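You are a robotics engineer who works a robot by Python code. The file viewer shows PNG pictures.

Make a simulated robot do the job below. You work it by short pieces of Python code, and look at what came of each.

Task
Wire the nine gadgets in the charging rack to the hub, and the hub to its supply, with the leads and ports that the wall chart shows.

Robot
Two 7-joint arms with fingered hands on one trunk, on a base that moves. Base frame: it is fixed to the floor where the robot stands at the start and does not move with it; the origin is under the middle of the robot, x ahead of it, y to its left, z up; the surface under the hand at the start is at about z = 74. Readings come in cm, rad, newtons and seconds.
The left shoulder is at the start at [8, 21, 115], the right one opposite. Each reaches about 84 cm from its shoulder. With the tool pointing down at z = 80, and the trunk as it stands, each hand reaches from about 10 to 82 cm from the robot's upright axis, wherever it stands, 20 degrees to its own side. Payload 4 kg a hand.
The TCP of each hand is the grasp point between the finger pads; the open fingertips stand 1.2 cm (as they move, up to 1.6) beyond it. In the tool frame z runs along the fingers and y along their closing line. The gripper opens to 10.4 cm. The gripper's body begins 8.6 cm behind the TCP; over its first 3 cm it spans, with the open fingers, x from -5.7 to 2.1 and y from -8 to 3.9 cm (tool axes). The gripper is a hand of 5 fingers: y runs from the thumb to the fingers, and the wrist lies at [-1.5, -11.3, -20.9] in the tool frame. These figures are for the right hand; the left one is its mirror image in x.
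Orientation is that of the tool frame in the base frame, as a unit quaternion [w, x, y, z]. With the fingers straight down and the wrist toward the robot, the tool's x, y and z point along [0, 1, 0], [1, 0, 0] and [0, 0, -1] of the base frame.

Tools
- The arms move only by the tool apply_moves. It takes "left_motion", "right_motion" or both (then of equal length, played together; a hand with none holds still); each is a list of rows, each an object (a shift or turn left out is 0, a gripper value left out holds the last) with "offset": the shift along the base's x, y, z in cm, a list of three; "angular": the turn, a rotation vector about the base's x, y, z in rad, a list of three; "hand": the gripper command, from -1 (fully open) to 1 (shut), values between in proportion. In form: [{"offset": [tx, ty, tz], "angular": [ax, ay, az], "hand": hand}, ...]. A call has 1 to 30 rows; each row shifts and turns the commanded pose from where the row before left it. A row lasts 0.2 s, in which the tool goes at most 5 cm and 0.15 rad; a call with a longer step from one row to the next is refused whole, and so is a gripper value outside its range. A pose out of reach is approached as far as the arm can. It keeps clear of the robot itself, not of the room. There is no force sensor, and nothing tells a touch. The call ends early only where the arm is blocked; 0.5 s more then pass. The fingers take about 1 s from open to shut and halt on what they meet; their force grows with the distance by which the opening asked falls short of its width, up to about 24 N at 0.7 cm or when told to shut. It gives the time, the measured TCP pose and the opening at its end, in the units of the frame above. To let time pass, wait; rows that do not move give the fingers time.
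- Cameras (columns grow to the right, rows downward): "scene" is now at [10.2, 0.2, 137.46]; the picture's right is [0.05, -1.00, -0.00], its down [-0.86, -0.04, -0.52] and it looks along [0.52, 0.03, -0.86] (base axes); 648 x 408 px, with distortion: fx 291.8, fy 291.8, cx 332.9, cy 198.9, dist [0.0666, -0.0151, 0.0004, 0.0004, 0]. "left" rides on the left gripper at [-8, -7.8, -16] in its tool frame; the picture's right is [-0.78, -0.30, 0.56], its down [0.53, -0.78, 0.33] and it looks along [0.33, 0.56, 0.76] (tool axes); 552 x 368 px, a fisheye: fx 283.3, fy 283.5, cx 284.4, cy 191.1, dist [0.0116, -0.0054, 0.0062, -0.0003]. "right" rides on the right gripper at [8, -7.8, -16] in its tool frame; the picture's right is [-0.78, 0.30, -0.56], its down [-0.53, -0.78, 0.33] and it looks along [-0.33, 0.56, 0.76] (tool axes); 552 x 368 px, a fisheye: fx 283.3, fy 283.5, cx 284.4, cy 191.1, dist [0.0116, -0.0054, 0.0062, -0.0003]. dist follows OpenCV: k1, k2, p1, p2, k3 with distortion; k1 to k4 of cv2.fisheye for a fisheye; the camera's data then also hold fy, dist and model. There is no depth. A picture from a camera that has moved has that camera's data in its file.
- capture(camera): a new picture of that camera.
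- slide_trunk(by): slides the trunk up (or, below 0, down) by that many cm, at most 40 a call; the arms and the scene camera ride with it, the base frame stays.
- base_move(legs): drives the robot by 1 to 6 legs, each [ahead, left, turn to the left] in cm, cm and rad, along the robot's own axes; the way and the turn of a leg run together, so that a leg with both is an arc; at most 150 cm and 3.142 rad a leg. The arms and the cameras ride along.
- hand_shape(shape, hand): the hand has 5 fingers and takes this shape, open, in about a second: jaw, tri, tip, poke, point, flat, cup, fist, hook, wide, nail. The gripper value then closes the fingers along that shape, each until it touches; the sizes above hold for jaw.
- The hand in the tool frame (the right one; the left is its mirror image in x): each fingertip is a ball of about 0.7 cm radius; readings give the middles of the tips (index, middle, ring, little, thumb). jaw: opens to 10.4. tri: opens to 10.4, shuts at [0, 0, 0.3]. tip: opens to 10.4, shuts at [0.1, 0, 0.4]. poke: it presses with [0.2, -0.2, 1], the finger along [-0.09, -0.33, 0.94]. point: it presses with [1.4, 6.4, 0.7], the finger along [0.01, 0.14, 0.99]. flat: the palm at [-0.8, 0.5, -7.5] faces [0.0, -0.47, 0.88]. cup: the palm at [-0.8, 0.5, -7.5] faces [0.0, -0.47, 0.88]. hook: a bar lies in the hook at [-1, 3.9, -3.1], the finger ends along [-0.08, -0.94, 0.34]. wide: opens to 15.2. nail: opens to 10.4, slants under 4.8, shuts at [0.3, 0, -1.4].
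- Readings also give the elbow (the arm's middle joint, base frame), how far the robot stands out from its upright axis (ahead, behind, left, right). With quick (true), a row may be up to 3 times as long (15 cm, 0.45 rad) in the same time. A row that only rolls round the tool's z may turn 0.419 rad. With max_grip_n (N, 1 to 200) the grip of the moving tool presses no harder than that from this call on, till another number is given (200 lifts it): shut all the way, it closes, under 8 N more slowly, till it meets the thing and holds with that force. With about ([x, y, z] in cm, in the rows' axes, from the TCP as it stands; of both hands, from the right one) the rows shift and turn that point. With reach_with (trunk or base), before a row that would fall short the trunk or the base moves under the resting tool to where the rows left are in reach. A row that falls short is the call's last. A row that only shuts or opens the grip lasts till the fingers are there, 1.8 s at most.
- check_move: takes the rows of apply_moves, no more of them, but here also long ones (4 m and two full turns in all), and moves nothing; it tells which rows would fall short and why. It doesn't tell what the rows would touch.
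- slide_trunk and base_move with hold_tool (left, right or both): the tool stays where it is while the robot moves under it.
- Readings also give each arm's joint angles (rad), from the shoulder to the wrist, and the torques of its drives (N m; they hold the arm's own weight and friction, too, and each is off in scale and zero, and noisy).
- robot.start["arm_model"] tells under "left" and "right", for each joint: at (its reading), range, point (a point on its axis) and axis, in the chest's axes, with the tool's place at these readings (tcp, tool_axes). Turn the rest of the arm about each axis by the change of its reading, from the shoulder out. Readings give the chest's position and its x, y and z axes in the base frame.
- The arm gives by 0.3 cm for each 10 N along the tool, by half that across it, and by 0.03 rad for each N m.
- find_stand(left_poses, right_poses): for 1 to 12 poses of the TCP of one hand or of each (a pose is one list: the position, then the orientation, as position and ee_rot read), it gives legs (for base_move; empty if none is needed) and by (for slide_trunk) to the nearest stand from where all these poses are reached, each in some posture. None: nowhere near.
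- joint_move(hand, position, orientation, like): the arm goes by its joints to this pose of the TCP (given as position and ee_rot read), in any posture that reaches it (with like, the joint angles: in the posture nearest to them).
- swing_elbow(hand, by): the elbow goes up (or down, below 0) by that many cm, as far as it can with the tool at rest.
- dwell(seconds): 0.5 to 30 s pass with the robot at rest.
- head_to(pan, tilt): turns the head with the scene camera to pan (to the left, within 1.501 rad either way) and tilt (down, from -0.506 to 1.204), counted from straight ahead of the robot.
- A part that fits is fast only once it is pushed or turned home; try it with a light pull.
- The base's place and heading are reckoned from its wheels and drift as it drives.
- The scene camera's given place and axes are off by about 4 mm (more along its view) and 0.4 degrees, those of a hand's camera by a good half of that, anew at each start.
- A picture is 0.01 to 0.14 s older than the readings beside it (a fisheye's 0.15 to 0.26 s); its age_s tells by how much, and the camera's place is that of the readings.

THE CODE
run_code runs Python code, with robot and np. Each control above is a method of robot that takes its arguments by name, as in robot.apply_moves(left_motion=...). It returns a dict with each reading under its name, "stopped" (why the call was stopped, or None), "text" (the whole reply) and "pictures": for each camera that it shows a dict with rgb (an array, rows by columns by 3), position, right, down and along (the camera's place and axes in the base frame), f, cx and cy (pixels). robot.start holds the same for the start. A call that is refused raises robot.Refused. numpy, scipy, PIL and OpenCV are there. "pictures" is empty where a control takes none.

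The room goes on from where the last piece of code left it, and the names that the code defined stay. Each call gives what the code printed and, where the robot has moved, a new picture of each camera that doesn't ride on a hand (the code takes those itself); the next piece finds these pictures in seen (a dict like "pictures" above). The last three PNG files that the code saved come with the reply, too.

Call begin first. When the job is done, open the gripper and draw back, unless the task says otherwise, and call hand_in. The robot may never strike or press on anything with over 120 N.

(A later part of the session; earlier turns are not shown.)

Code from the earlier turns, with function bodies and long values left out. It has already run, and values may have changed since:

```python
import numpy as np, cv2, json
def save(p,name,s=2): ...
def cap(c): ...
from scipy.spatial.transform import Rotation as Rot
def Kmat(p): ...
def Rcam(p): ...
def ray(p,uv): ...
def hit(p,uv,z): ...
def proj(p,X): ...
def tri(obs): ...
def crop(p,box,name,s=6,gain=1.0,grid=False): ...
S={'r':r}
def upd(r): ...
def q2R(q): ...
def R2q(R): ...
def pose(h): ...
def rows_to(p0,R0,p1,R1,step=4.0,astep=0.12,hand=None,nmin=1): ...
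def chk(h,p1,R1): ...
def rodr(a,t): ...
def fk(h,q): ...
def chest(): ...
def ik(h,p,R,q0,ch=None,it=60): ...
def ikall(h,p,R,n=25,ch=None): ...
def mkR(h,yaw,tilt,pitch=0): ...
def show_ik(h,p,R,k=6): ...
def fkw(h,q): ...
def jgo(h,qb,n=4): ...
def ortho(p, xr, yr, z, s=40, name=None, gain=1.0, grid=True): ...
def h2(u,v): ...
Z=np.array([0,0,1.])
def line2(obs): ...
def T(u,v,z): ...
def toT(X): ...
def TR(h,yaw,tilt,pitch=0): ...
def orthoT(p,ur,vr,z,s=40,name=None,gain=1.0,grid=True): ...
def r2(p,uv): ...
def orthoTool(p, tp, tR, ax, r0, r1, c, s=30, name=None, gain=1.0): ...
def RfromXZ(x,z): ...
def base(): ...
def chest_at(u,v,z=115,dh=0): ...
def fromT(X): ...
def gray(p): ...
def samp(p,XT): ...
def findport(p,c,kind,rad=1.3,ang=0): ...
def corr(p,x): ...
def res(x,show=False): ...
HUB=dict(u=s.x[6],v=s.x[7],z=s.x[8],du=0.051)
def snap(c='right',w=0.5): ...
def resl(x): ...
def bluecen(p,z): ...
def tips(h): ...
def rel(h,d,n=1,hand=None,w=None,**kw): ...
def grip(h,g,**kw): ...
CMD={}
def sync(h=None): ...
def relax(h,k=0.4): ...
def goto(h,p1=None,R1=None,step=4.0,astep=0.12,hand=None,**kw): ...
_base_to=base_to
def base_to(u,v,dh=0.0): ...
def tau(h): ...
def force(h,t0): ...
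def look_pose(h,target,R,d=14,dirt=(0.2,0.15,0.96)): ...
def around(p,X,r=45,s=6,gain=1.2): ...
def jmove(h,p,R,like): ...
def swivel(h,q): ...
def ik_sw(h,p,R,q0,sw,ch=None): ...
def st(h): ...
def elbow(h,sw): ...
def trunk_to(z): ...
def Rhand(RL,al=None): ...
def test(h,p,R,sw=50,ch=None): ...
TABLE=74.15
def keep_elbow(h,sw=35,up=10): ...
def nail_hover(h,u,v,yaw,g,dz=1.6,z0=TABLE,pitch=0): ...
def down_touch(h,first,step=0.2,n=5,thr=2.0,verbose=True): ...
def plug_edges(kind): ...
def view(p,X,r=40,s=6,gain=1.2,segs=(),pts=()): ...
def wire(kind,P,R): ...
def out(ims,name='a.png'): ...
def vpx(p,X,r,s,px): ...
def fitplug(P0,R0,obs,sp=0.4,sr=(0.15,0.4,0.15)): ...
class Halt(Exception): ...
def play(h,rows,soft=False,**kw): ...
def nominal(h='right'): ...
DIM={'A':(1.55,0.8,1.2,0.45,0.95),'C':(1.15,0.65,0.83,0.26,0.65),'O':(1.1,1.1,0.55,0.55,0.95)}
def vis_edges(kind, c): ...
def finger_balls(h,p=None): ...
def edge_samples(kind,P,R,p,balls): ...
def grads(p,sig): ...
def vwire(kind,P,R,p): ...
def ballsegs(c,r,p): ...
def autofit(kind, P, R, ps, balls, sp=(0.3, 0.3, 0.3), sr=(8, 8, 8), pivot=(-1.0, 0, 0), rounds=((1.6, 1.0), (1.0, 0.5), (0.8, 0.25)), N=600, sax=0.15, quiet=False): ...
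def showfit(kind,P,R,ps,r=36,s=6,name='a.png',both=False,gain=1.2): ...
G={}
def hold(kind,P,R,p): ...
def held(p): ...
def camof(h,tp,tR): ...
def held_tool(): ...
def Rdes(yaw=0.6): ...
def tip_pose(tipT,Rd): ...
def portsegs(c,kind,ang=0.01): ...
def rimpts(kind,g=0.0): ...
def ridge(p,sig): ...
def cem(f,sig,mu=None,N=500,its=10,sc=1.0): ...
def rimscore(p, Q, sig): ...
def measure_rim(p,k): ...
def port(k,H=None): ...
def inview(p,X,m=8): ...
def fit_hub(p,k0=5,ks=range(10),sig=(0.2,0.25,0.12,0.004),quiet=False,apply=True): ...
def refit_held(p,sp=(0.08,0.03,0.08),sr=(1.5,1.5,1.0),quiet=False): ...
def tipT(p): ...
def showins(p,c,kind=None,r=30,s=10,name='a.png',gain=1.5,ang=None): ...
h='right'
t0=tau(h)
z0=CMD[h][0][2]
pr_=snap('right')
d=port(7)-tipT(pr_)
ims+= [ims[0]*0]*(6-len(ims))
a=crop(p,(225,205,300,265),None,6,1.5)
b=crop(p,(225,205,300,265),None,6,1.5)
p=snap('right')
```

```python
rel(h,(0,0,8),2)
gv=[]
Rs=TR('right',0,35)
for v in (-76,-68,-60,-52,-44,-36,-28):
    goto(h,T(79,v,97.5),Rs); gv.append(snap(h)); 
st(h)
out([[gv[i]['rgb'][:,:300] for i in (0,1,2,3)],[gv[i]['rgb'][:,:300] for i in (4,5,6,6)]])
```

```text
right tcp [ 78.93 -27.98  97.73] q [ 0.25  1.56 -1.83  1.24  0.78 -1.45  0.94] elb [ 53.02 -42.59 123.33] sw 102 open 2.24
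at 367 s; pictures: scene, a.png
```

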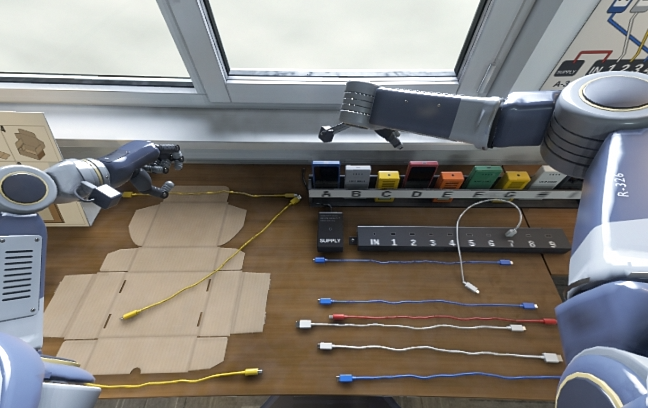

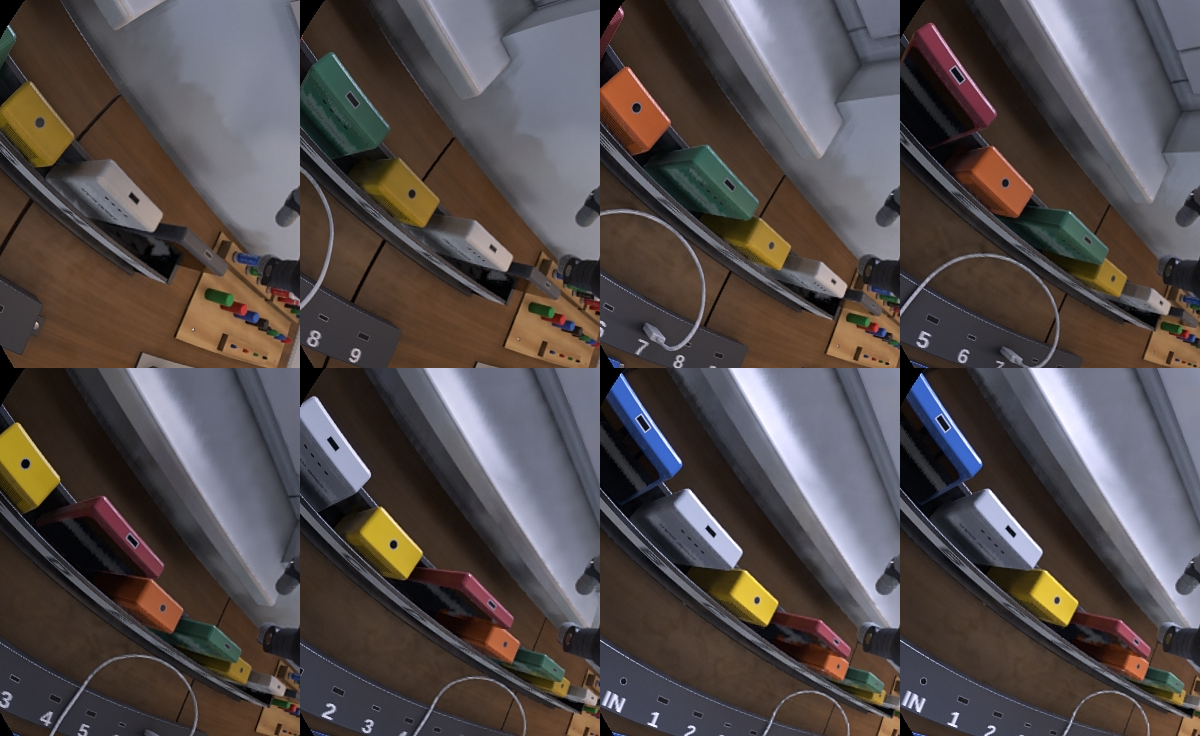

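```python
goto(h,T(77,-18,99),TR('right',0,25)); gv.append(snap(h)); st(h)
GP={'A':[(6,43,55)],'B':[(5,33,75),(6,111,163)],'C':[(4,25,96),(5,93,177),(6,157,232)],'D':[(3,57,75),(4,132,173),(5,192,238)],'E':[(2,36,107),(3,105,183),(4,163,240)],
'F':[(1,53,100),(2,129,185),(3,187,241)],'G':[(0,39,123),(1,112,194),(2,171,245)],'H':[(0,134,199),(1,193,249),(2,226,278)],'I':[(0,208,256),(1,248,285)]}
GK=dict(zip('ABCDEFGHI','CCOCOCOCC'))
def fit_port(ps,c,kind,ang=0.0,sig=(0.2,0.2,0.3,0.02),dark=0.5):
    c=np.array(c,float); sig=np.array(sig)
    def f(sg):
        def g(x):
            a=ang+x[:,3]; ca,sa=np.cos(a)[:,None],np.sin(a)[:,None]; tot=-0.05*((x/sig)**2).sum(1)
            for p in ps:
                v=[]
                for gr in (0,-0.13):
                    b=rimpts(kind,gr); Q=np.stack([ca*b[:,0]-sa*b[:,1],sa*b[:,0]+ca*b[:,1],0*ca*b[:,2]],-1)+c+x[:,None,:3]
                    v.append(rimscore(p,Q,sg))
                tot=tot+np.arcsinh((v[0]-dark*v[1])/3)*3
            return tot
        return g
    mu,s=cem(f(1.5),sig,N=1200,its=4); mu,s=cem(f(1.0),sig,mu,sc=0.3,its=8)
    return c+mu[:3],ang+mu[3],s
GAD={}
for g,o in GP.items():
    if len(o)>1: X,e=tri([(gv[i],(u,v)) for i,u,v in o]); X=toT(X); ps=[gv[i] for i,_,_ in o]
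    else: X=toT(hit(gv[6],(43,55),89.8)[0]); ps=[gv[6],gv[7]]; e=0
    c,a,s_=fit_port(ps,X,GK[g],sig=(0.1,0.1,0.2,0.03) if e else (0.3,0.3,0.6,0.03)); GAD[g]=c; print(g,X,c,round(np.degrees(a),1),round(s_,1))
print(HUB)
ims=[]
for g,i in zip('ABCDEFGHI',[6,6,5,4,3,2,1,0,0]):
    c=GAD[g]; ims.append(orthoT(gv[i],(c[0]-2,c[0]+2),(c[1]-4.5,c[1]+4.5),c[2],40,gain=1.2)[:160,:360])
out([ims[:3],ims[3:6],ims[6:]])
```

```text
right tcp [ 77.02 -18.01  98.78] q [ 0.1   1.55 -1.71  1.21  0.84 -1.5   1.05] elb [ 53.9  -38.31 122.7 ] sw 96 open 2.24
A [ 78.3  -10.63  89.8 ] [ 78.42 -10.59  89.64] 0.1 16.9
B [ 78.08 -19.04  88.26] [ 78.07 -19.04  88.2 ] 0.2 18.5
C [ 77.65 -27.61  85.61] [ 77.66 -27.59  85.58] 0.1 22.3
D [ 78.35 -36.17  89.51] [ 78.5  -36.16  89.43] 0.8 23.3
E [ 77.58 -44.67  85.5 ] [ 77.59 -44.69  85.37] 0.1 17.3
F [ 78.02 -53.13  88.03] [ 78.03 -53.06  88.12] -0.0 20.1
G [ 77.59 -61.64  85.59] [ 77.61 -61.61  85.59] -0.4 14.7
H [ 78.71 -71.36  86.3 ] [ 78.87 -71.34  86.23] 1.9 5.8
I [ 78.68 -79.44  89.1 ] [ 78.73 -79.35  89.07] 0.2 8.9
{'u': np.float64(64.1375631562796), 'v': np.float64(-23.597750685364066), 'z': np.float64(77.17436641067978), 'du': 0.051, 'ang': np.float64(0.007994628997876637), 'c': array([ 64.26, -48.54,  77.04])}
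at 369 s; pictures: scene, a.png
```

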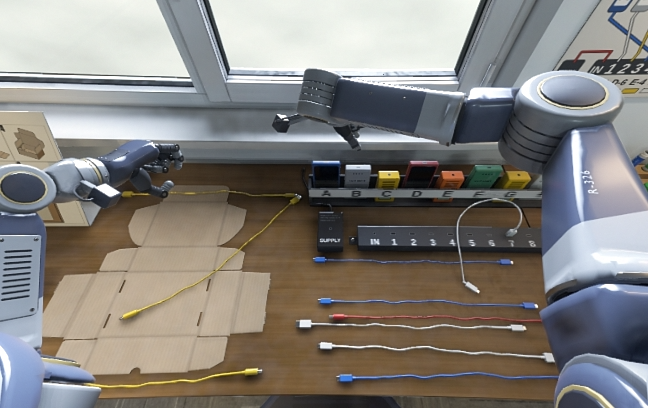

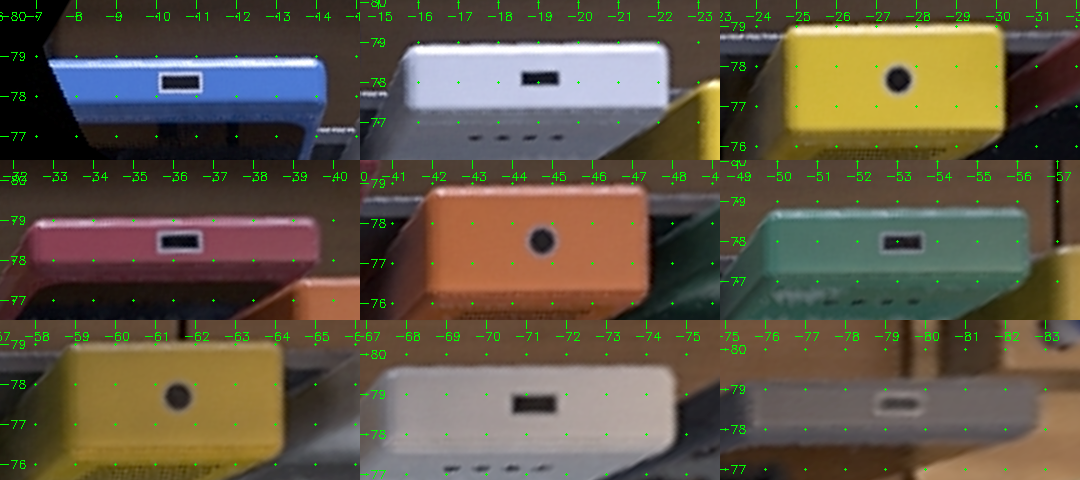

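```python
GZ={'ph':(78.45,89.55),'pb':(78.05,88.15),'sp':(77.62,85.55)}; GT=dict(zip('ABCDEFGHI',['ph','pb','sp','ph','sp','pb','sp','pb','ph']))
HUB0=dict(c=np.array([64.33,-48.58,77.12]),ang=0.009)
GAD0={g:np.array([GZ[GT[g]][0],-10.58-8.505*i,GZ[GT[g]][1]]) for i,g in enumerate('ABCDEFGHI')}
def gad(g):
    return HUB['c']+rodr(Z,HUB['ang']-HUB0['ang'])@(GAD0[g]-HUB0['c'])
goto('right',T(68,-38,104),TR('right',10,-10,-15)); st('right')
ps=snap('scene'); crop(ps,(0,300,300,408),'a.png',4,grid=True)
def stands(h,poses,us,vs,zs,hs=(0,),sw=50,top=6):
    o=[]
    for bu in us:
        for bv in vs:
            for cz in zs:
                for dh in hs:
                    ch=chest_at(bu,bv,cz,np.radians(dh)); rs=[test(h,p,R,sw,ch) for p,R in poses]
                    if all(r[0] for r in rs): o.append((min(r[2] for r in rs),bu,bv,cz,dh,rs[0][1],rs[0][3]))
    o.sort(key=lambda a:-a[0])
    for a in o[:top]: print(a)
stands('left',[(T(33,48,73.7),TR('left',0,0))],(-15,-8,0),(20,32,44),(115,123,132),top=12)
```

```text
right tcp [ 68.04 -38.29 104.06] q [ 1.39  1.47 -1.59  1.94  1.16 -0.7   0.6 ] elb [ 27.76 -63.   119.83] sw 86 open 2.24
(0.93, -15, 44, 132, 0, array([ 0.4 ,  0.52, -1.63,  1.08, -0.12, -0.85,  1.37]), 50)
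(0.88, -15, 44, 123, 0, array([ 0.53,  0.62, -1.68,  1.42,  0.01, -1.1 ,  1.24]), 50)
(0.79, -15, 32, 115, 0, array([ 1.08,  0.69, -1.76,  1.77,  0.2 , -1.15,  0.86]), 50)
(0.71, -15, 32, 132, 0, array([ 1.01,  0.5 , -1.86,  1.21, -0.07, -0.67,  1.03]), 50)
(0.7, -15, 32, 123, 0, array([ 1.11,  0.6 , -1.87,  1.54,  0.08, -0.93,  0.91]), 49)
(0.69, -15, 44, 115, 0, array([ 0.54,  0.7 , -1.6 ,  1.63,  0.12, -1.32,  1.17]), 50)
(0.59, -8, 44, 123, 0, array([ 0.7 ,  0.6 , -1.98,  1.61, -0.09, -1.21,  1.42]), 50)
(0.58, -8, 44, 115, 0, array([ 0.67,  0.67, -1.85,  1.83,  0.02, -1.43,  1.31]), 49)
(0.58, -8, 44, 132, 0, array([ 0.63,  0.5 , -1.98,  1.28, -0.22, -0.98,  1.54]), 50)
(0.51, -15, 20, 132, 0, array([ 1.36,  0.52, -1.81,  1.18,  0.29, -0.5 ,  0.41]), 51)
(0.47, -8, 32, 115, 0, array([ 1.36,  0.7 , -2.09,  1.98,  0.07, -1.18,  0.96]), 50)
(0.42, -15, 20, 115, 0, array([ 1.45,  0.69, -1.72,  1.73,  0.44, -1.  ,  0.4 ]), 50)
at 372 s; pictures: scene, a.png
```

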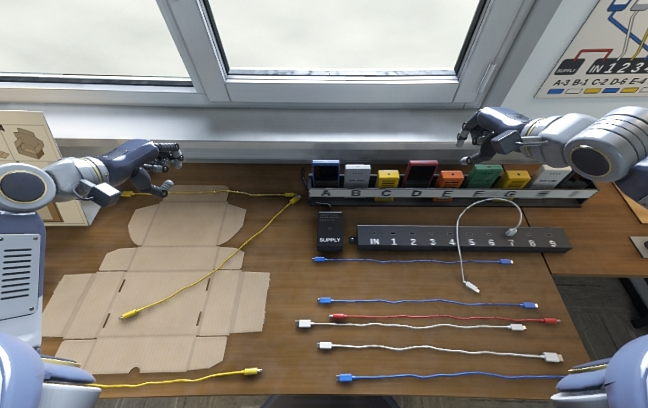

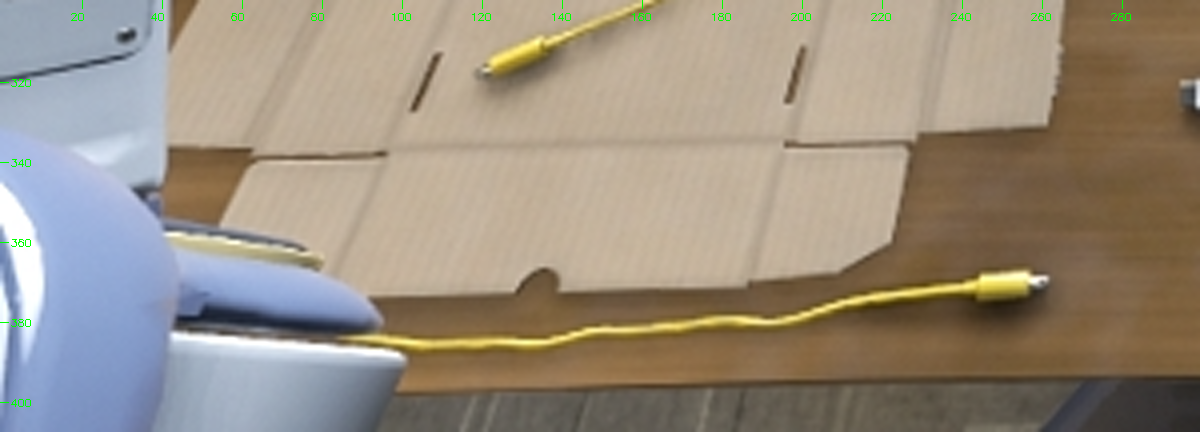

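```python
upd(robot.head_to(pan=1.5,tilt=0.55)); a=cap('scene')
upd(robot.head_to(pan=-1.5,tilt=0.55)); b=cap('scene')
upd(robot.head_to(pan=0,tilt=0.95))
out([a['rgb'],b['rgb']])
```

```text
at 379 s; pictures: scene, a.png
```

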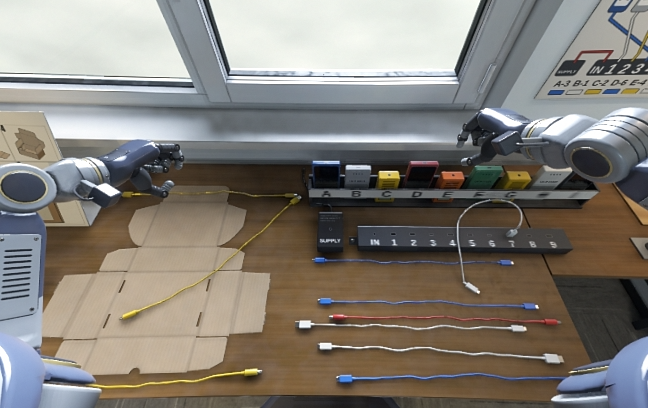

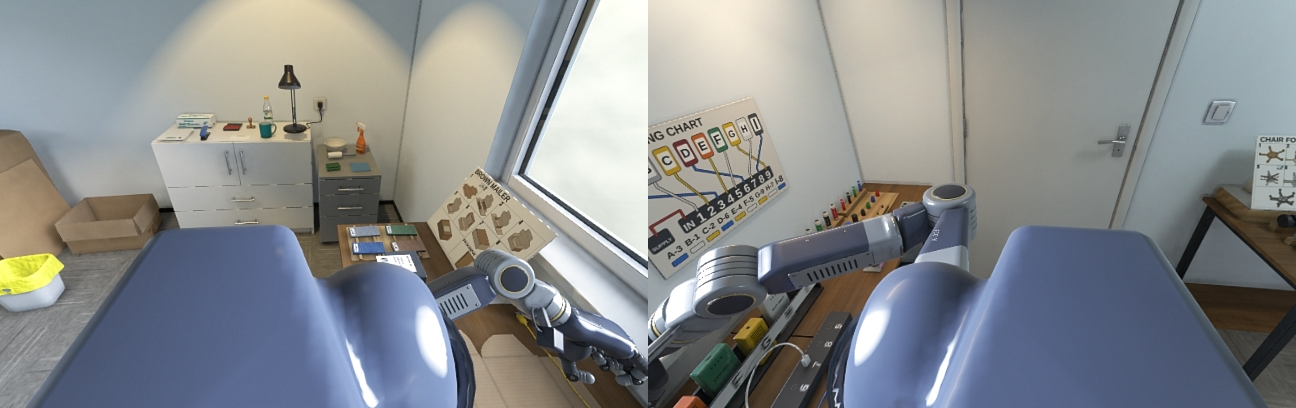

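```python
goto('left',T(64,4,98),TR('left',-10,0,-10))
base_to(-14,38)
h='left'
goto(h,T(35,52,84),TR(h,0,0,-3)); st(h)
pb=snap(h); save(pb,'a.png',2); orthoT(pb,(27,41),(40,58),74.95,45,'b.png');
```

```text
STOPPED: stopped in leg 1: the robot was blocked (the scanner: something stands in the base's way); the commanded pose is now the measured one
base (array([-2.82, 19.17]), np.float64(-0.004862327915529346))
left tcp [34.85 51.82 83.95] q [ 1.87  1.12 -2.16  2.02  0.5  -0.68  0.61] elb [ -4.17  66.45 110.98] sw 82 open 2.59
at 389 s; pictures: scene, a.png, b.png
```

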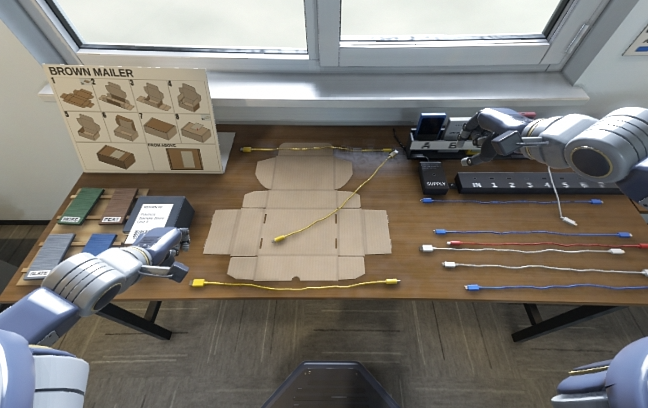

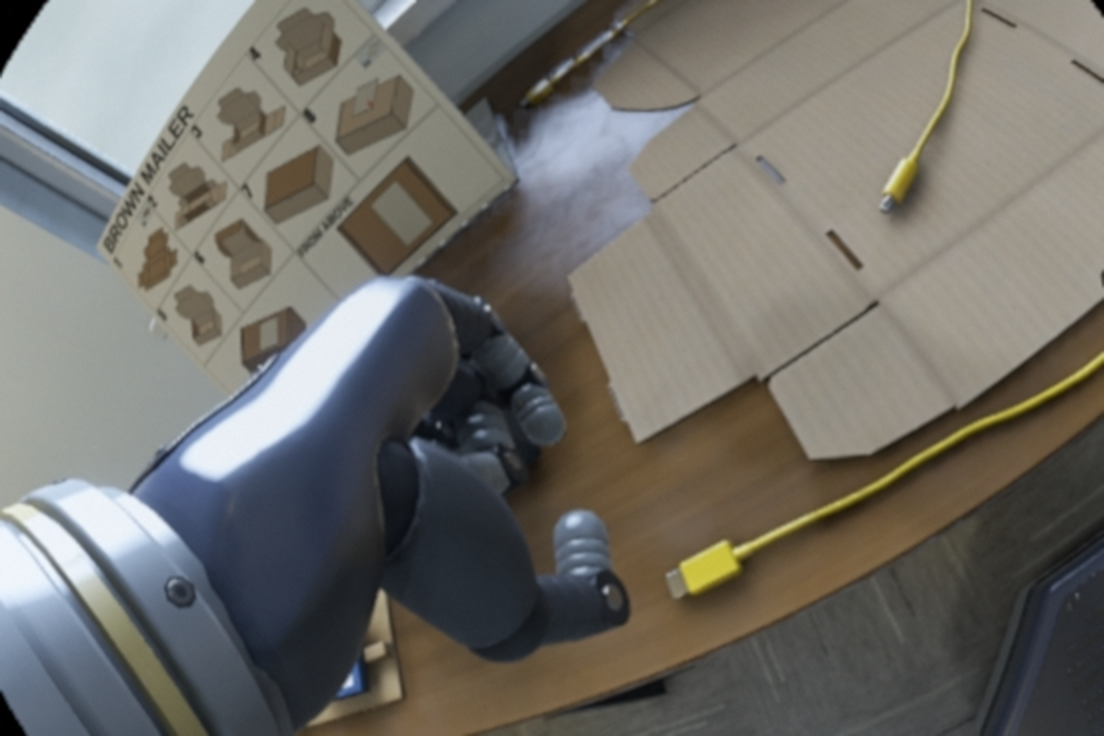

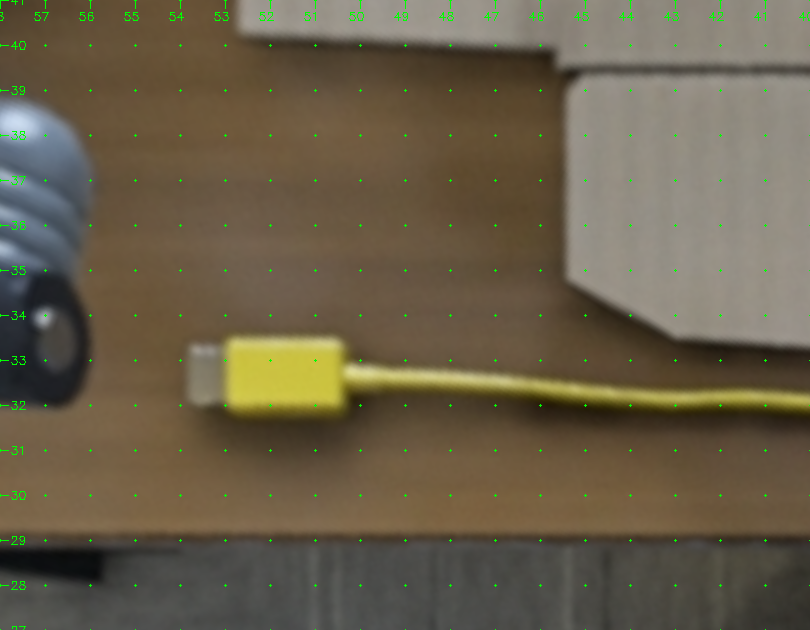

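```python
def base_to(u,v,dh=0.0):
    r=_base_to(u,v,dh); sync()
    if r['stopped']: raise Halt()
    return r
upd(robot.head_to(pan=1.5,tilt=1.0)); a=cap('scene')
upd(robot.head_to(pan=-1.5,tilt=1.0)); b=cap('scene')
upd(robot.head_to(pan=0,tilt=0.95))
out([a['rgb'],b['rgb']])
for p,R in [(T(10,85,100),TR('left',120,0,-10)),(T(5,85,100),TR('left',110,0,-20)),(T(20,80,100),TR('left',90,0,-10))]:
    print(test('left',p,R), chk('left',p,R)['text'][:200])
```

```text
(True, array([ 1.76,  0.63, -0.67,  1.83, -0.3 , -1.85,  0.85]), 0.11, 22) left hand would fall short: row 1 (row 1: the arm would meet the robot's body; short by 24.0 cm and 1.134 rad; another posture of the arm reaches the last pose; with reach_with the robot looks for a p
(True, array([ 1.84,  0.35, -0.49,  2.01, -0.36, -1.47,  0.5 ]), 0.03, 10) left hand would fall short: row 1 (row 1: the arm would meet the robot's body; short by 28.0 cm and 1.152 rad; another posture of the arm reaches the last pose; with reach_with the robot looks for a p
(True, array([ 1.83,  0.6 , -0.92,  2.02, -0.05, -1.75,  0.71]), 0.03, 27) left hand would fall short: row 1 (row 1: the arm would meet the robot's body; short by 15.5 cm and 0.698 rad; another posture of the arm reaches the last pose; with reach_with the robot looks for a p
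at 396 s; pictures: scene, a.png
```

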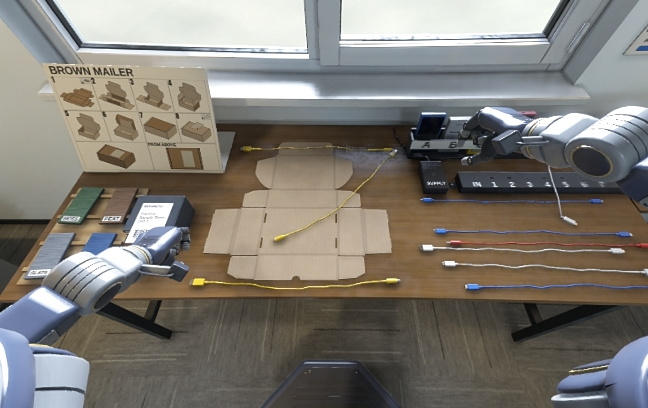

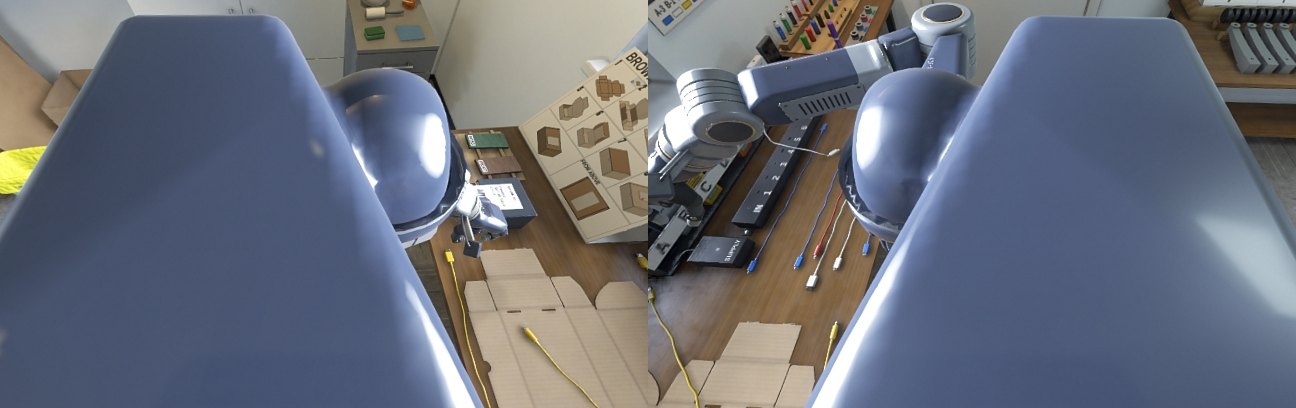

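```python
stands('left',[(T(32.7,52.5,73.7),TR('left',0,0))],(0,),(19,30),(123,132),(0,25,45),top=12)
```

```text
(1.0, 0, 19, 132, 45, array([ 0.5 ,  0.54, -1.57,  1.03,  0.63, -0.47, -0.03]), 50)
(0.94, 0, 19, 123, 45, array([ 0.65,  0.62, -1.63,  1.37,  0.58, -0.74,  0.1 ]), 50)
(0.82, 0, 30, 132, 45, array([ 0.36,  0.51, -1.74,  1.15,  0.15, -0.55,  0.65]), 50)
(0.79, 0, 30, 123, 45, array([ 0.47,  0.61, -1.78,  1.48,  0.25, -0.82,  0.6 ]), 50)
(0.5, 0, 19, 132, 25, array([ 1.36,  0.5 , -2.01,  1.29,  0.47, -0.47,  0.06]), 50)
(0.43, 0, 19, 123, 25, array([ 1.44,  0.6 , -2.01,  1.62,  0.47, -0.73,  0.14]), 50)
(0.39, 0, 30, 123, 25, array([ 1.16,  0.62, -2.18,  1.71,  0.07, -0.84,  0.77]), 50)
(0.36, 0, 30, 132, 25, array([ 1.11,  0.51, -2.2 ,  1.38, -0.09, -0.6 ,  0.88]), 50)
(0.0, 0, 19, 123, 0, array([ 1.87,  1.11, -2.48,  1.8 ,  0.08, -0.43,  0.98]), 99)
(0.0, 0, 19, 132, 0, array([ 1.87,  0.88, -2.52,  1.47, -0.15, -0.28,  1.07]), 95)
at 396 s; pictures: none, as the robot has not moved
```

```python
goto('left',T(44,40,96),TR('left',-15,0,-5)); st('left')
base_to(1,23,np.radians(35))
def RP_flat(yaw): return TR('left',yaw,0)   # a = tip direction, w = y, n = down
def locate(kind,u,v,yaw,p,z0=TABLE,h='left',sp=0.35,sy=6,show='a.png'):
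    # u,v: centre of the body's front face
    P=T(u,v,z0+DIM[kind][1]/2); R=RP_flat(yaw)
    P,R=autofit(kind,P,R,[p],finger_balls(h,p),sp=(sp,sp,0.01),sr=(0.5,0.5,sy),quiet=True)
    c=toT(P); a=toT(R[:,0]); yw=np.degrees(np.arctan2(-a[0],a[1])); print('plug at',c,'yaw %.1f score %.1f'%(yw,S['score']))
    if show: showfit(kind,P,R,[p],r=32,s=7,name=show)
    return c[0],c[1],yw
goto('left',T(35,56,90),TR('left',0,0,-3)); goto('left',T(34,56,81),TR('left',0,0,-3)); st('left'); st('right')
pb=snap('left'); orthoT(pb,(27,39),(44,58),74.95,40,'b.png');
```

```text
left tcp [43.93 39.79 95.99] q [ 1.24  1.28 -1.71  2.06  0.79 -1.    0.72] elb [ 13.    68.27 114.68] sw 79 open 2.59
STOPPED: stopped in leg 1: the robot was blocked (the scanner: something stands in the base's way); the commanded pose is now the measured one
base (array([-2.82, 19.18]), np.float64(-0.004862327915529346))
Traceback (most recent call last):
  File "code88", line 3, in <module>
    base_to(1,23,np.radians(35))
    ~~~~~~~^^^^^^^^^^^^^^^^^^^^^
  File "code86", line 4, in base_to
    if r['stopped']: raise Halt()
                     ^^^^^^^^^^^^
Halt
at 400 s; pictures: scene
```

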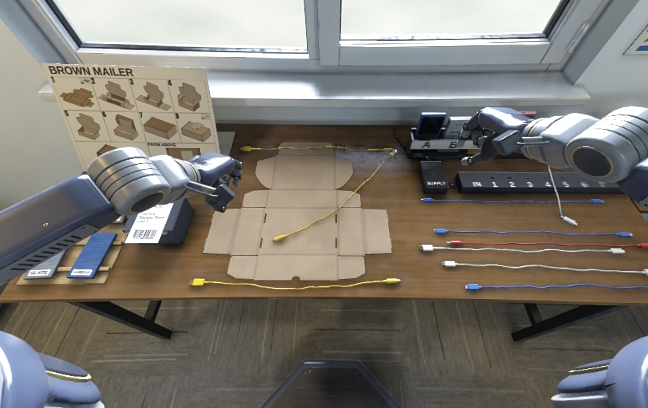

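```python
for p,R in [(T(25,72,104),TR('left',20,0,10)),(T(28,75,104),TR('left',30,0,10)),(T(30,65,104),TR('left',10,10,15))]:
    t=chk('left',p,R)['text']; print(t[:150])
    if t.startswith('every'):
        goto('left',p,R); break
st('left'); pb=snap('left'); crop(pb,(0,0,552,368),'a.png',2,1.3);
```

```text
every row is in reach
left fingertips at the last pose, as now bent (base frame): [[16.4, 75.6, 104.9], [14.3, 75.7, 108.7], [13.4, 77.1, 109.5], [12.
left tcp [ 24.74  72.19 104.09] q [ 1.73  0.91 -0.68  1.83  0.95 -1.96 -0.15] elb [  0.67  62.2  103.3 ] sw 30 open 2.59
at 404 s; pictures: scene, a.png
```

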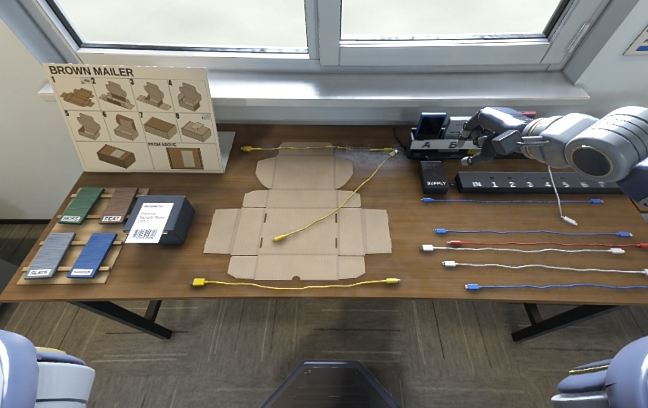

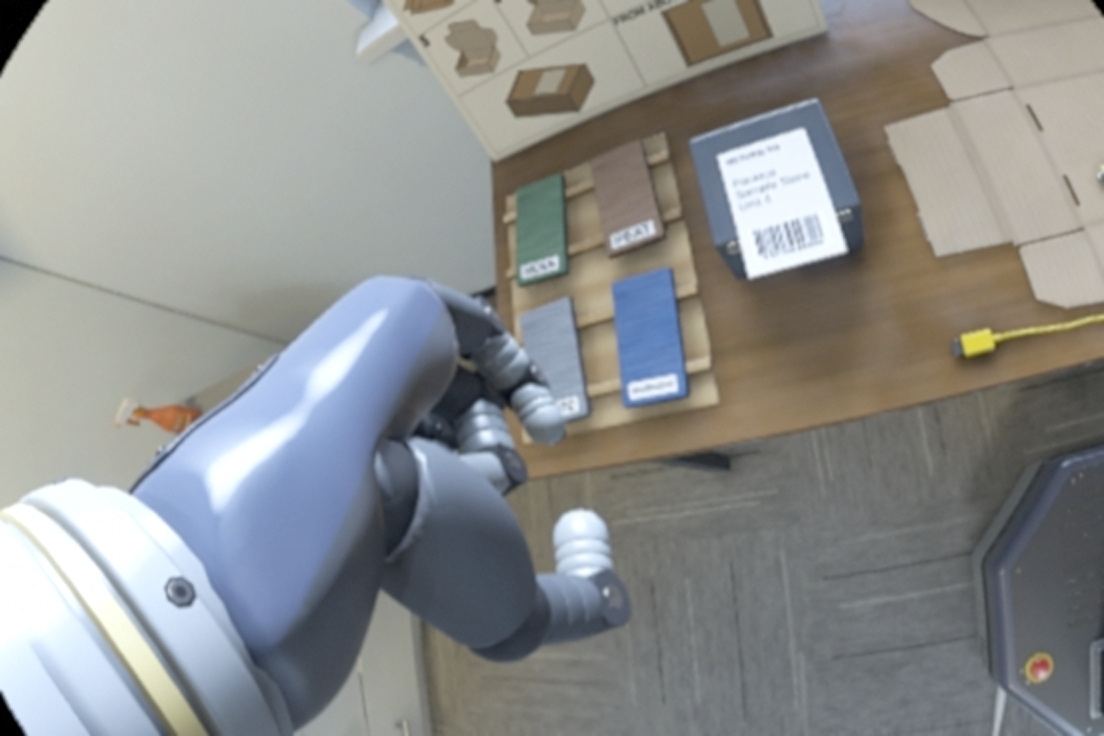

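```python
for p,R in [(T(8,80,100),TR('left',40,-10,15)),(T(10,82,98),TR('left',30,-20,15)),(T(14,82,98),TR('left',20,-10,20)),(T(18,80,98),TR('left',10,-10,25))]:
    t=chk('left',p,R)['text']; print(t[:150])
    if t.startswith('every'):
        goto('left',p,R); break
st('left'); pb=snap('left'); crop(pb,(0,0,552,368),'a.png',2,1.3);
```

```text
left hand would fall short: row 1 (row 1: joint 1, 6 at its end (1 is at the shoulder); short by 11.4 cm and 0.227 rad; another posture of the arm rea
left hand would fall short: row 1 (row 1: joint 1, 6 at its end (1 is at the shoulder); short by 7.9 cm and 0.175 rad; another posture of the arm reac
every row is in reach
left fingertips at the last pose, as now bent (base frame): [[4.2, 84.0, 98.5], [2.4, 85.0, 102.3], [1.6, 86.6, 102.8], [1.1, 87
left tcp [13.85 82.03 97.67] q [ 1.86  0.98 -0.63  1.27  0.95 -1.96 -0.62] elb [ -2.52  63.   105.14] sw 29 open 2.59
at 406 s; pictures: scene, a.png
```

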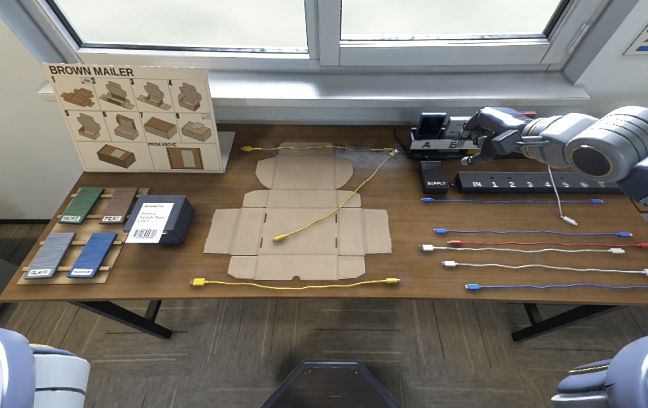

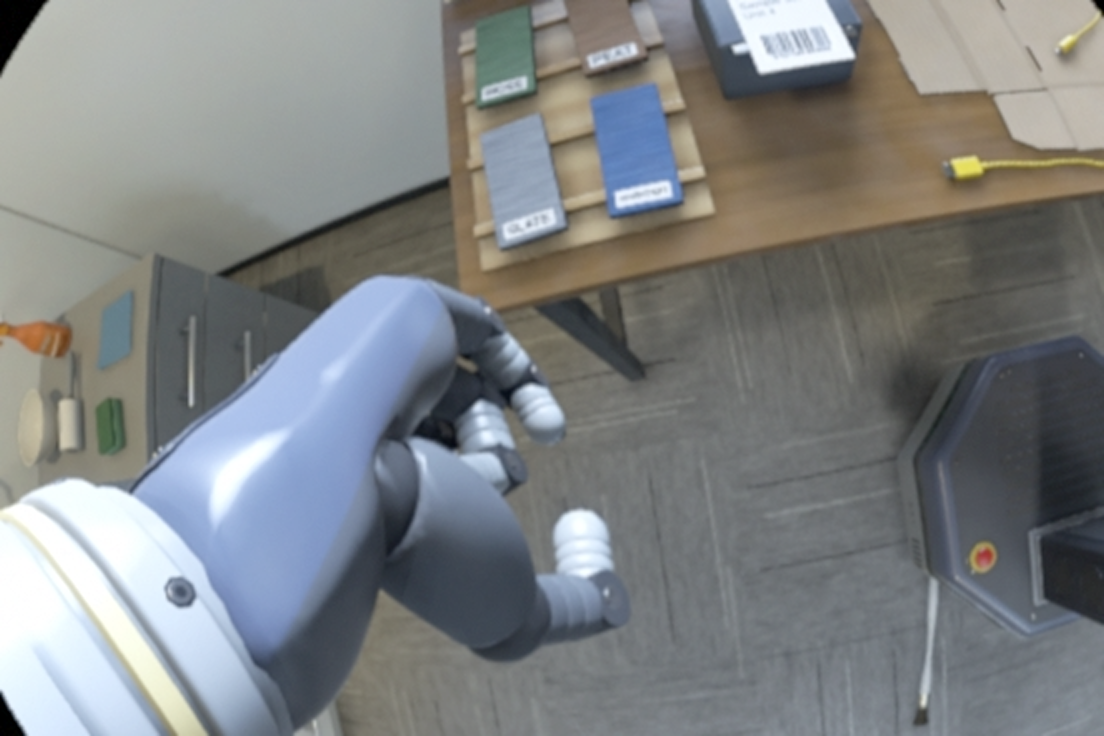

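```python
print(toT(hit(pb,[h2(935,580),h2(920,724),h2(640,377)],0.5)))
crop(pb,(420,240,552,368),'a.png',6,1.2)
goto('left',T(30,66,100),TR('left',0,0,0)); goto('left',T(44,40,96),TR('left',-15,0,-5)); st('left')
```

```text
[[-18.83  38.53   0.5 ]
 [-50.91  43.61   0.5 ]
 [ 34.43  92.73   0.5 ]]
goto err left [0.22 0.25 0.35]
left tcp [44.14 39.84 96.21] q [ 1.06  0.5  -1.06  2.06  0.52 -1.5   0.05] elb [10.55 53.11 96.28] sw 26 open 2.59
at 410 s; pictures: scene, a.png
```

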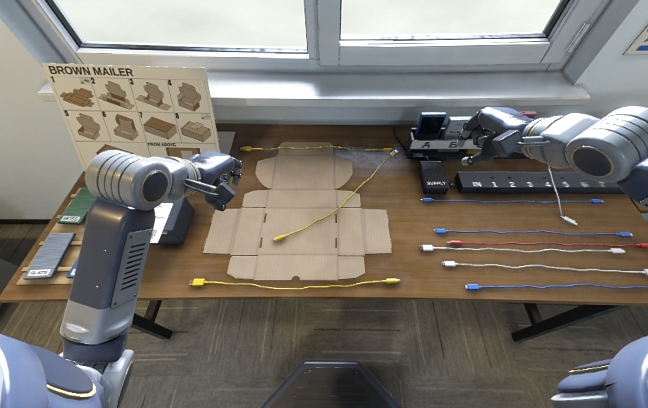

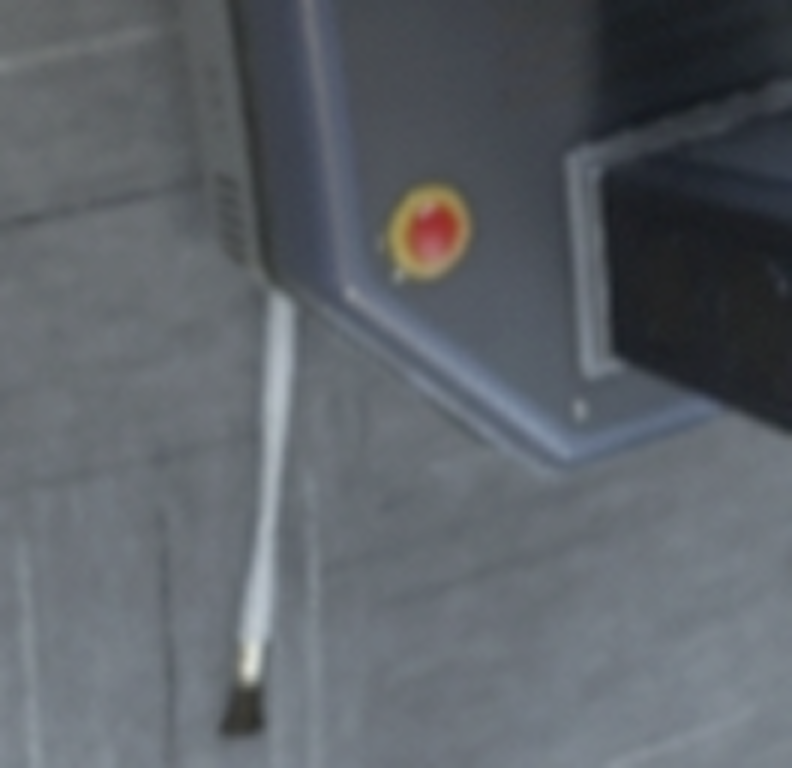

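```python
base_to(5,7)
goto('left',T(36,54,100),TR('left',0,0,0))
p,R=T(22,68,98),TR('left',20,-10,20); t=chk('left',p,R)['text']; print(t[:100])
if t.startswith('every'): goto('left',p,R)
pb=snap('left'); crop(pb,(0,0,552,368),'a.png',2,1.3); print(proj(pb,[T(-18.8,38.5,.5),T(-50.9,43.6,.5)])*2)
```

```text
base (array([4.99, 7.35]), np.float64(-0.0028623279155293724))
goto err left [ 0.24  0.04 -0.43]
every row is in reach
left fingertips at the last pose, as now bent (base frame): [[13.9, 71.4, 99.0
[[875.02 633.07]
 [858.93 769.71]]
at 416 s; pictures: scene, a.png
```

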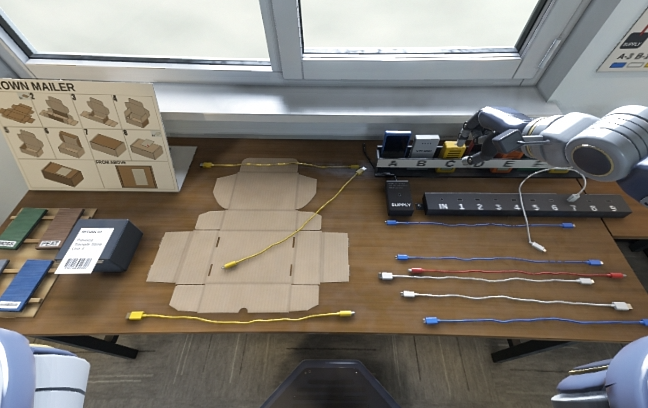

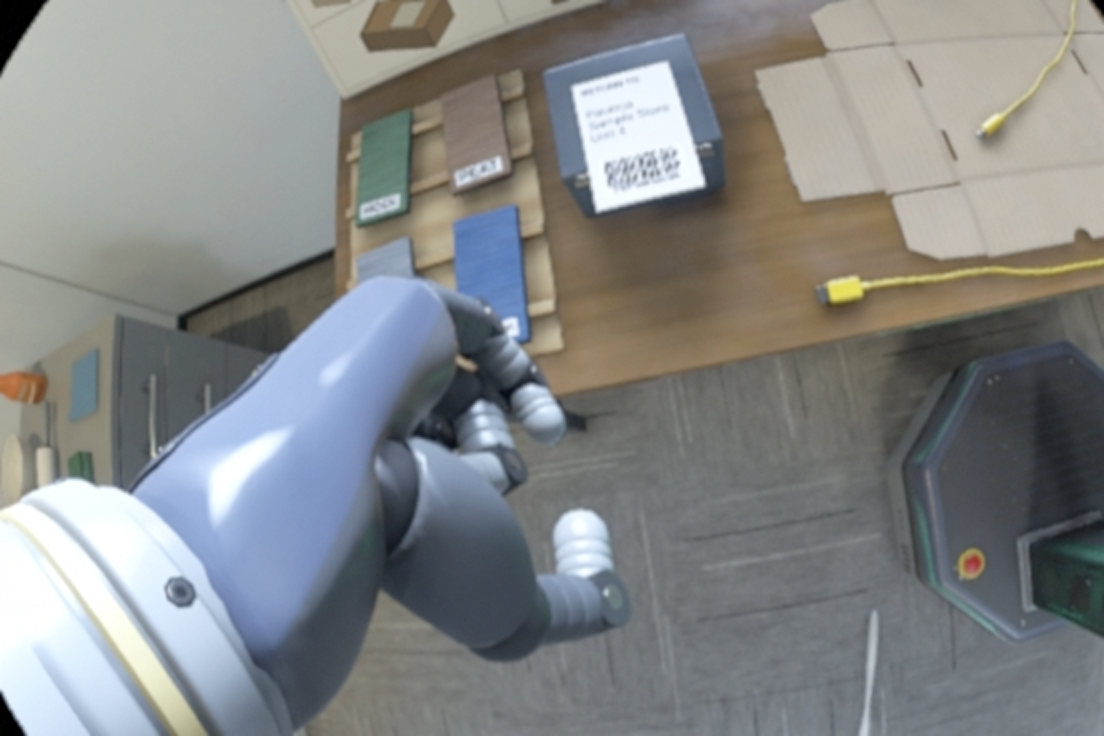

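```python
goto('left',T(40,48,98),TR('left',-10,0,0)); goto('left',T(52,28,98),TR('left',-30,0,-5)); keep_elbow('left'); st('left')
_b=base_to
def base_to(u,v,dh=0.0):
    assert np.hypot(u+14.5,v-38)>33.5, 'brush'
    return _b(u,v,dh)
base_to(5,9,np.radians(40))
def RP_flat(yaw): return TR('left',yaw,0)
def locate(kind,u,v,yaw,p,z0=TABLE,h='left',sp=0.35,sy=6,show='a.png'):
    P=T(u,v,z0+DIM[kind][1]/2); R=RP_flat(yaw)
    P,R=autofit(kind,P,R,[p],finger_balls(h,p),sp=(sp,sp,0.01),sr=(0.5,0.5,sy),quiet=True)
    c=toT(P); a=toT(R[:,0]); yw=np.degrees(np.arctan2(-a[0],a[1])); print('plug at',c,'yaw %.1f score %.1f'%(yw,S['score']))
    if show: showfit(kind,P,R,[p],r=32,s=7,name=show)
    return c[0],c[1],yw
goto('left',T(34,56,90),TR('left',0,0,-3)); goto('left',T(34,56,80),TR('left',0,0,-3)); st('left'); st('right')
pb=snap('left'); orthoT(pb,(27,39),(44,58),74.95,40,'b.png');
```

```text
left tcp [52.15 28.01 98.01] q [ 1.25  1.03 -1.4   1.97  1.06 -1.18  0.07] elb [ 19.2   52.91 107.57] sw 59 open 2.59
base (array([4.88, 8.94]), np.float64(0.6791376720844706))
left tcp [34.13 55.91 79.89] q [ 1.07  0.79 -1.58  1.44  1.03 -0.8  -0.36] elb [ -7.79  50.92 101.75] sw 57 open 2.59
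right tcp [ 61.54  21.29 104.02] q [ 1.39  1.48 -1.59  1.94  1.17 -0.7   0.6 ] elb [ 45.9  -23.22 120.27] sw 86 open 2.24
at 427 s; pictures: scene, b.png
```

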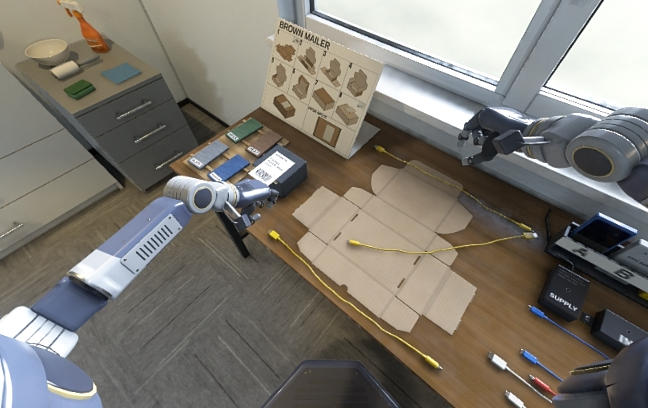

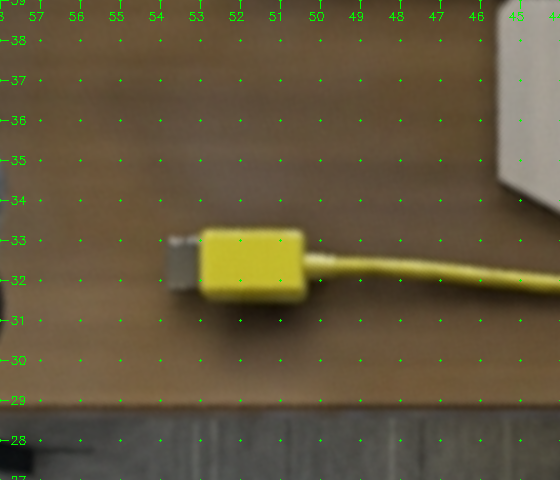

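```python
GOPEN={'A':0.48,'C':0.55,'O':0.55}
def nail_pick(kind,u,v,yaw,z0=TABLE,d=0.65,pitch=-3,fmax=5,lift=3.2,g=None,h='left'):
    a=RP_flat(yaw)[:,0]; c=toT(T(u,v,0)-d*a)
    nail_hover(h,c[0],c[1],yaw,g or GOPEN[kind],dz=1.6,z0=z0,pitch=pitch)
    down_touch(h,1.25,step=0.17,n=5,thr=2.2,verbose=False); print('touch z %.2f'%CMD[h][0][2],tips(h)[:,2])
    p0=snap(h,0); 
    print('grip',grip(h,1.0,max_grip_n=fmax)); p1=snap(h)
    rel(h,(0,0,lift),4); p2=snap(h); print('lifted, opening',S['r'][h+'_opening'])
    G['kind']=kind
    out([view(p,p['tool'][0]-p['tool'][1][:,2],45,4) for p in (p0,p1,p2)])
u_,v_,yw=locate('A',32.5,53,0,pb,show='b.png')
nail_pick('A',u_,v_,yw)
```

```text
plug at [32.54 53.02 74.55] yaw -0.7 score 33.8
touch z 73.63 [75.06 75.09]
grip 1.01
lifted, opening 1.0
at 434 s; pictures: scene, b.png, a.png
```

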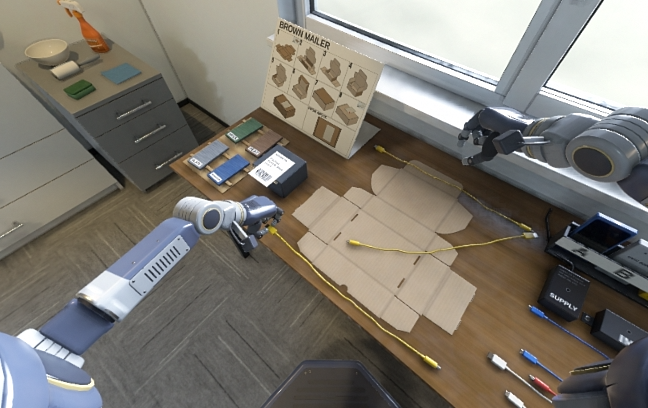

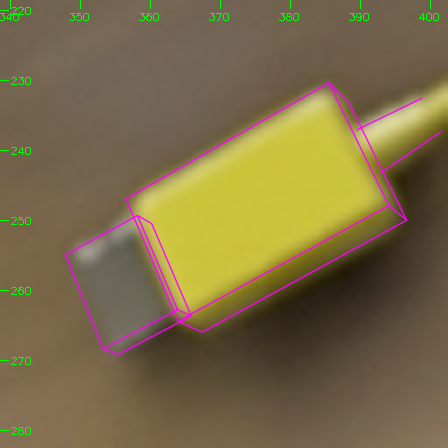

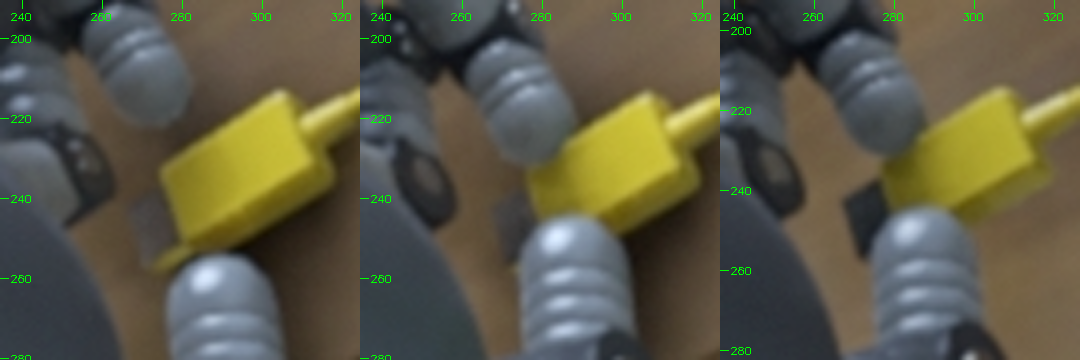

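```python
PIN=np.array([0.19,0.04,0.38])
def safe_goto(h,p,R=None,**kw):
    R=CMD[h][1] if R is None else R
    t=robot.check_move(**{h+'_motion':rows_to(CMD[h][0],CMD[h][1],p,R,1000,10)})['text']
    if not t.startswith('every'): print(t[:300]); raise Halt()
    return goto(h,p,R,**kw)
def left_nominal(piv=0):
    pL,RLm=pose('left'); R=RLm@rodr(np.array([0,1.,0]),np.radians(piv))@rodr(np.array([1.,0,0]),np.radians(-3))
    c=np.array([-0.25,-0.15,-0.9 if G['kind']!='O' else -1.05]); return pL+RLm@c+0.7*R[:,0],R
def ho_prepare(H,RL,back=4.0):
    safe_goto('left',H,RL,step=2,astep=0.07); st('left')
    grip('right',0.47,max_grip_n=200)
    RR=Rhand(RL); t=H-RL[:,0]*1.4-RL[:,2]*0.9-RR@PIN
    safe_goto('right',t-10*RR[:,2],RR); safe_goto('right',t-back*RR[:,2],RR,step=2); st('right')
    return ho_look()
def ho_look(pivs=(0,15,30),P=None,R=None):
    pl_=snap('left'); pr_=snap('right',0); best=None; balls=finger_balls('left')+finger_balls('right')
    for pv in pivs:
        P0,R0=left_nominal(pv) if P is None else (P,R)
        P1,R1=autofit(G['kind'],P0,R0,[pr_,pl_],balls,sp=(0.25,0.2,0.2),sr=(6,8,5),pivot=(-0.7,0,0),N=400,quiet=True)
        if best is None or S['score']>best[0]: best=(S['score'],P1,R1,S['ax'])
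    S['ax']=best[3]; P1,R1=best[1:3]; pL,RLm=pose('left')
    print('score %.1f'%best[0],'in left tool',(P1-pL)@RLm,'rot',np.degrees(Rot.from_matrix(RLm.T@R1).as_rotvec()),'ax %.2f'%best[3],'open',S['r']['left_opening'])
    showfit(G['kind'],P1,R1,[pr_,pl_],r=40,s=6); S['ho']=(P1,R1); S['pics']=(pr_,pl_)
rel('left',(5,-3,3),4); print(grip('left',1.0,max_grip_n=8))
ho_prepare(T(48,42,87),TR('left',22,-10,-30))
```

```text
0.94
left tcp [48.09 42.06 87.2 ] q [ 0.54  0.24 -1.15  1.6  -0.21 -0.58  0.65] elb [-1.94 36.44 93.42] sw 16 open 0.93
right tcp [51.41 38.88 89.96] q [ 0.5   1.25 -1.55  1.    1.74 -1.25  1.35] elb [ 52.77   1.23 113.53] sw 80 open 2.62
score 25.8 in left tool [ 0.57  0.03 -0.65] rot [-2.13 12.91  1.53] ax 0.08 open 0.93
at 445 s; pictures: scene, a.png
```

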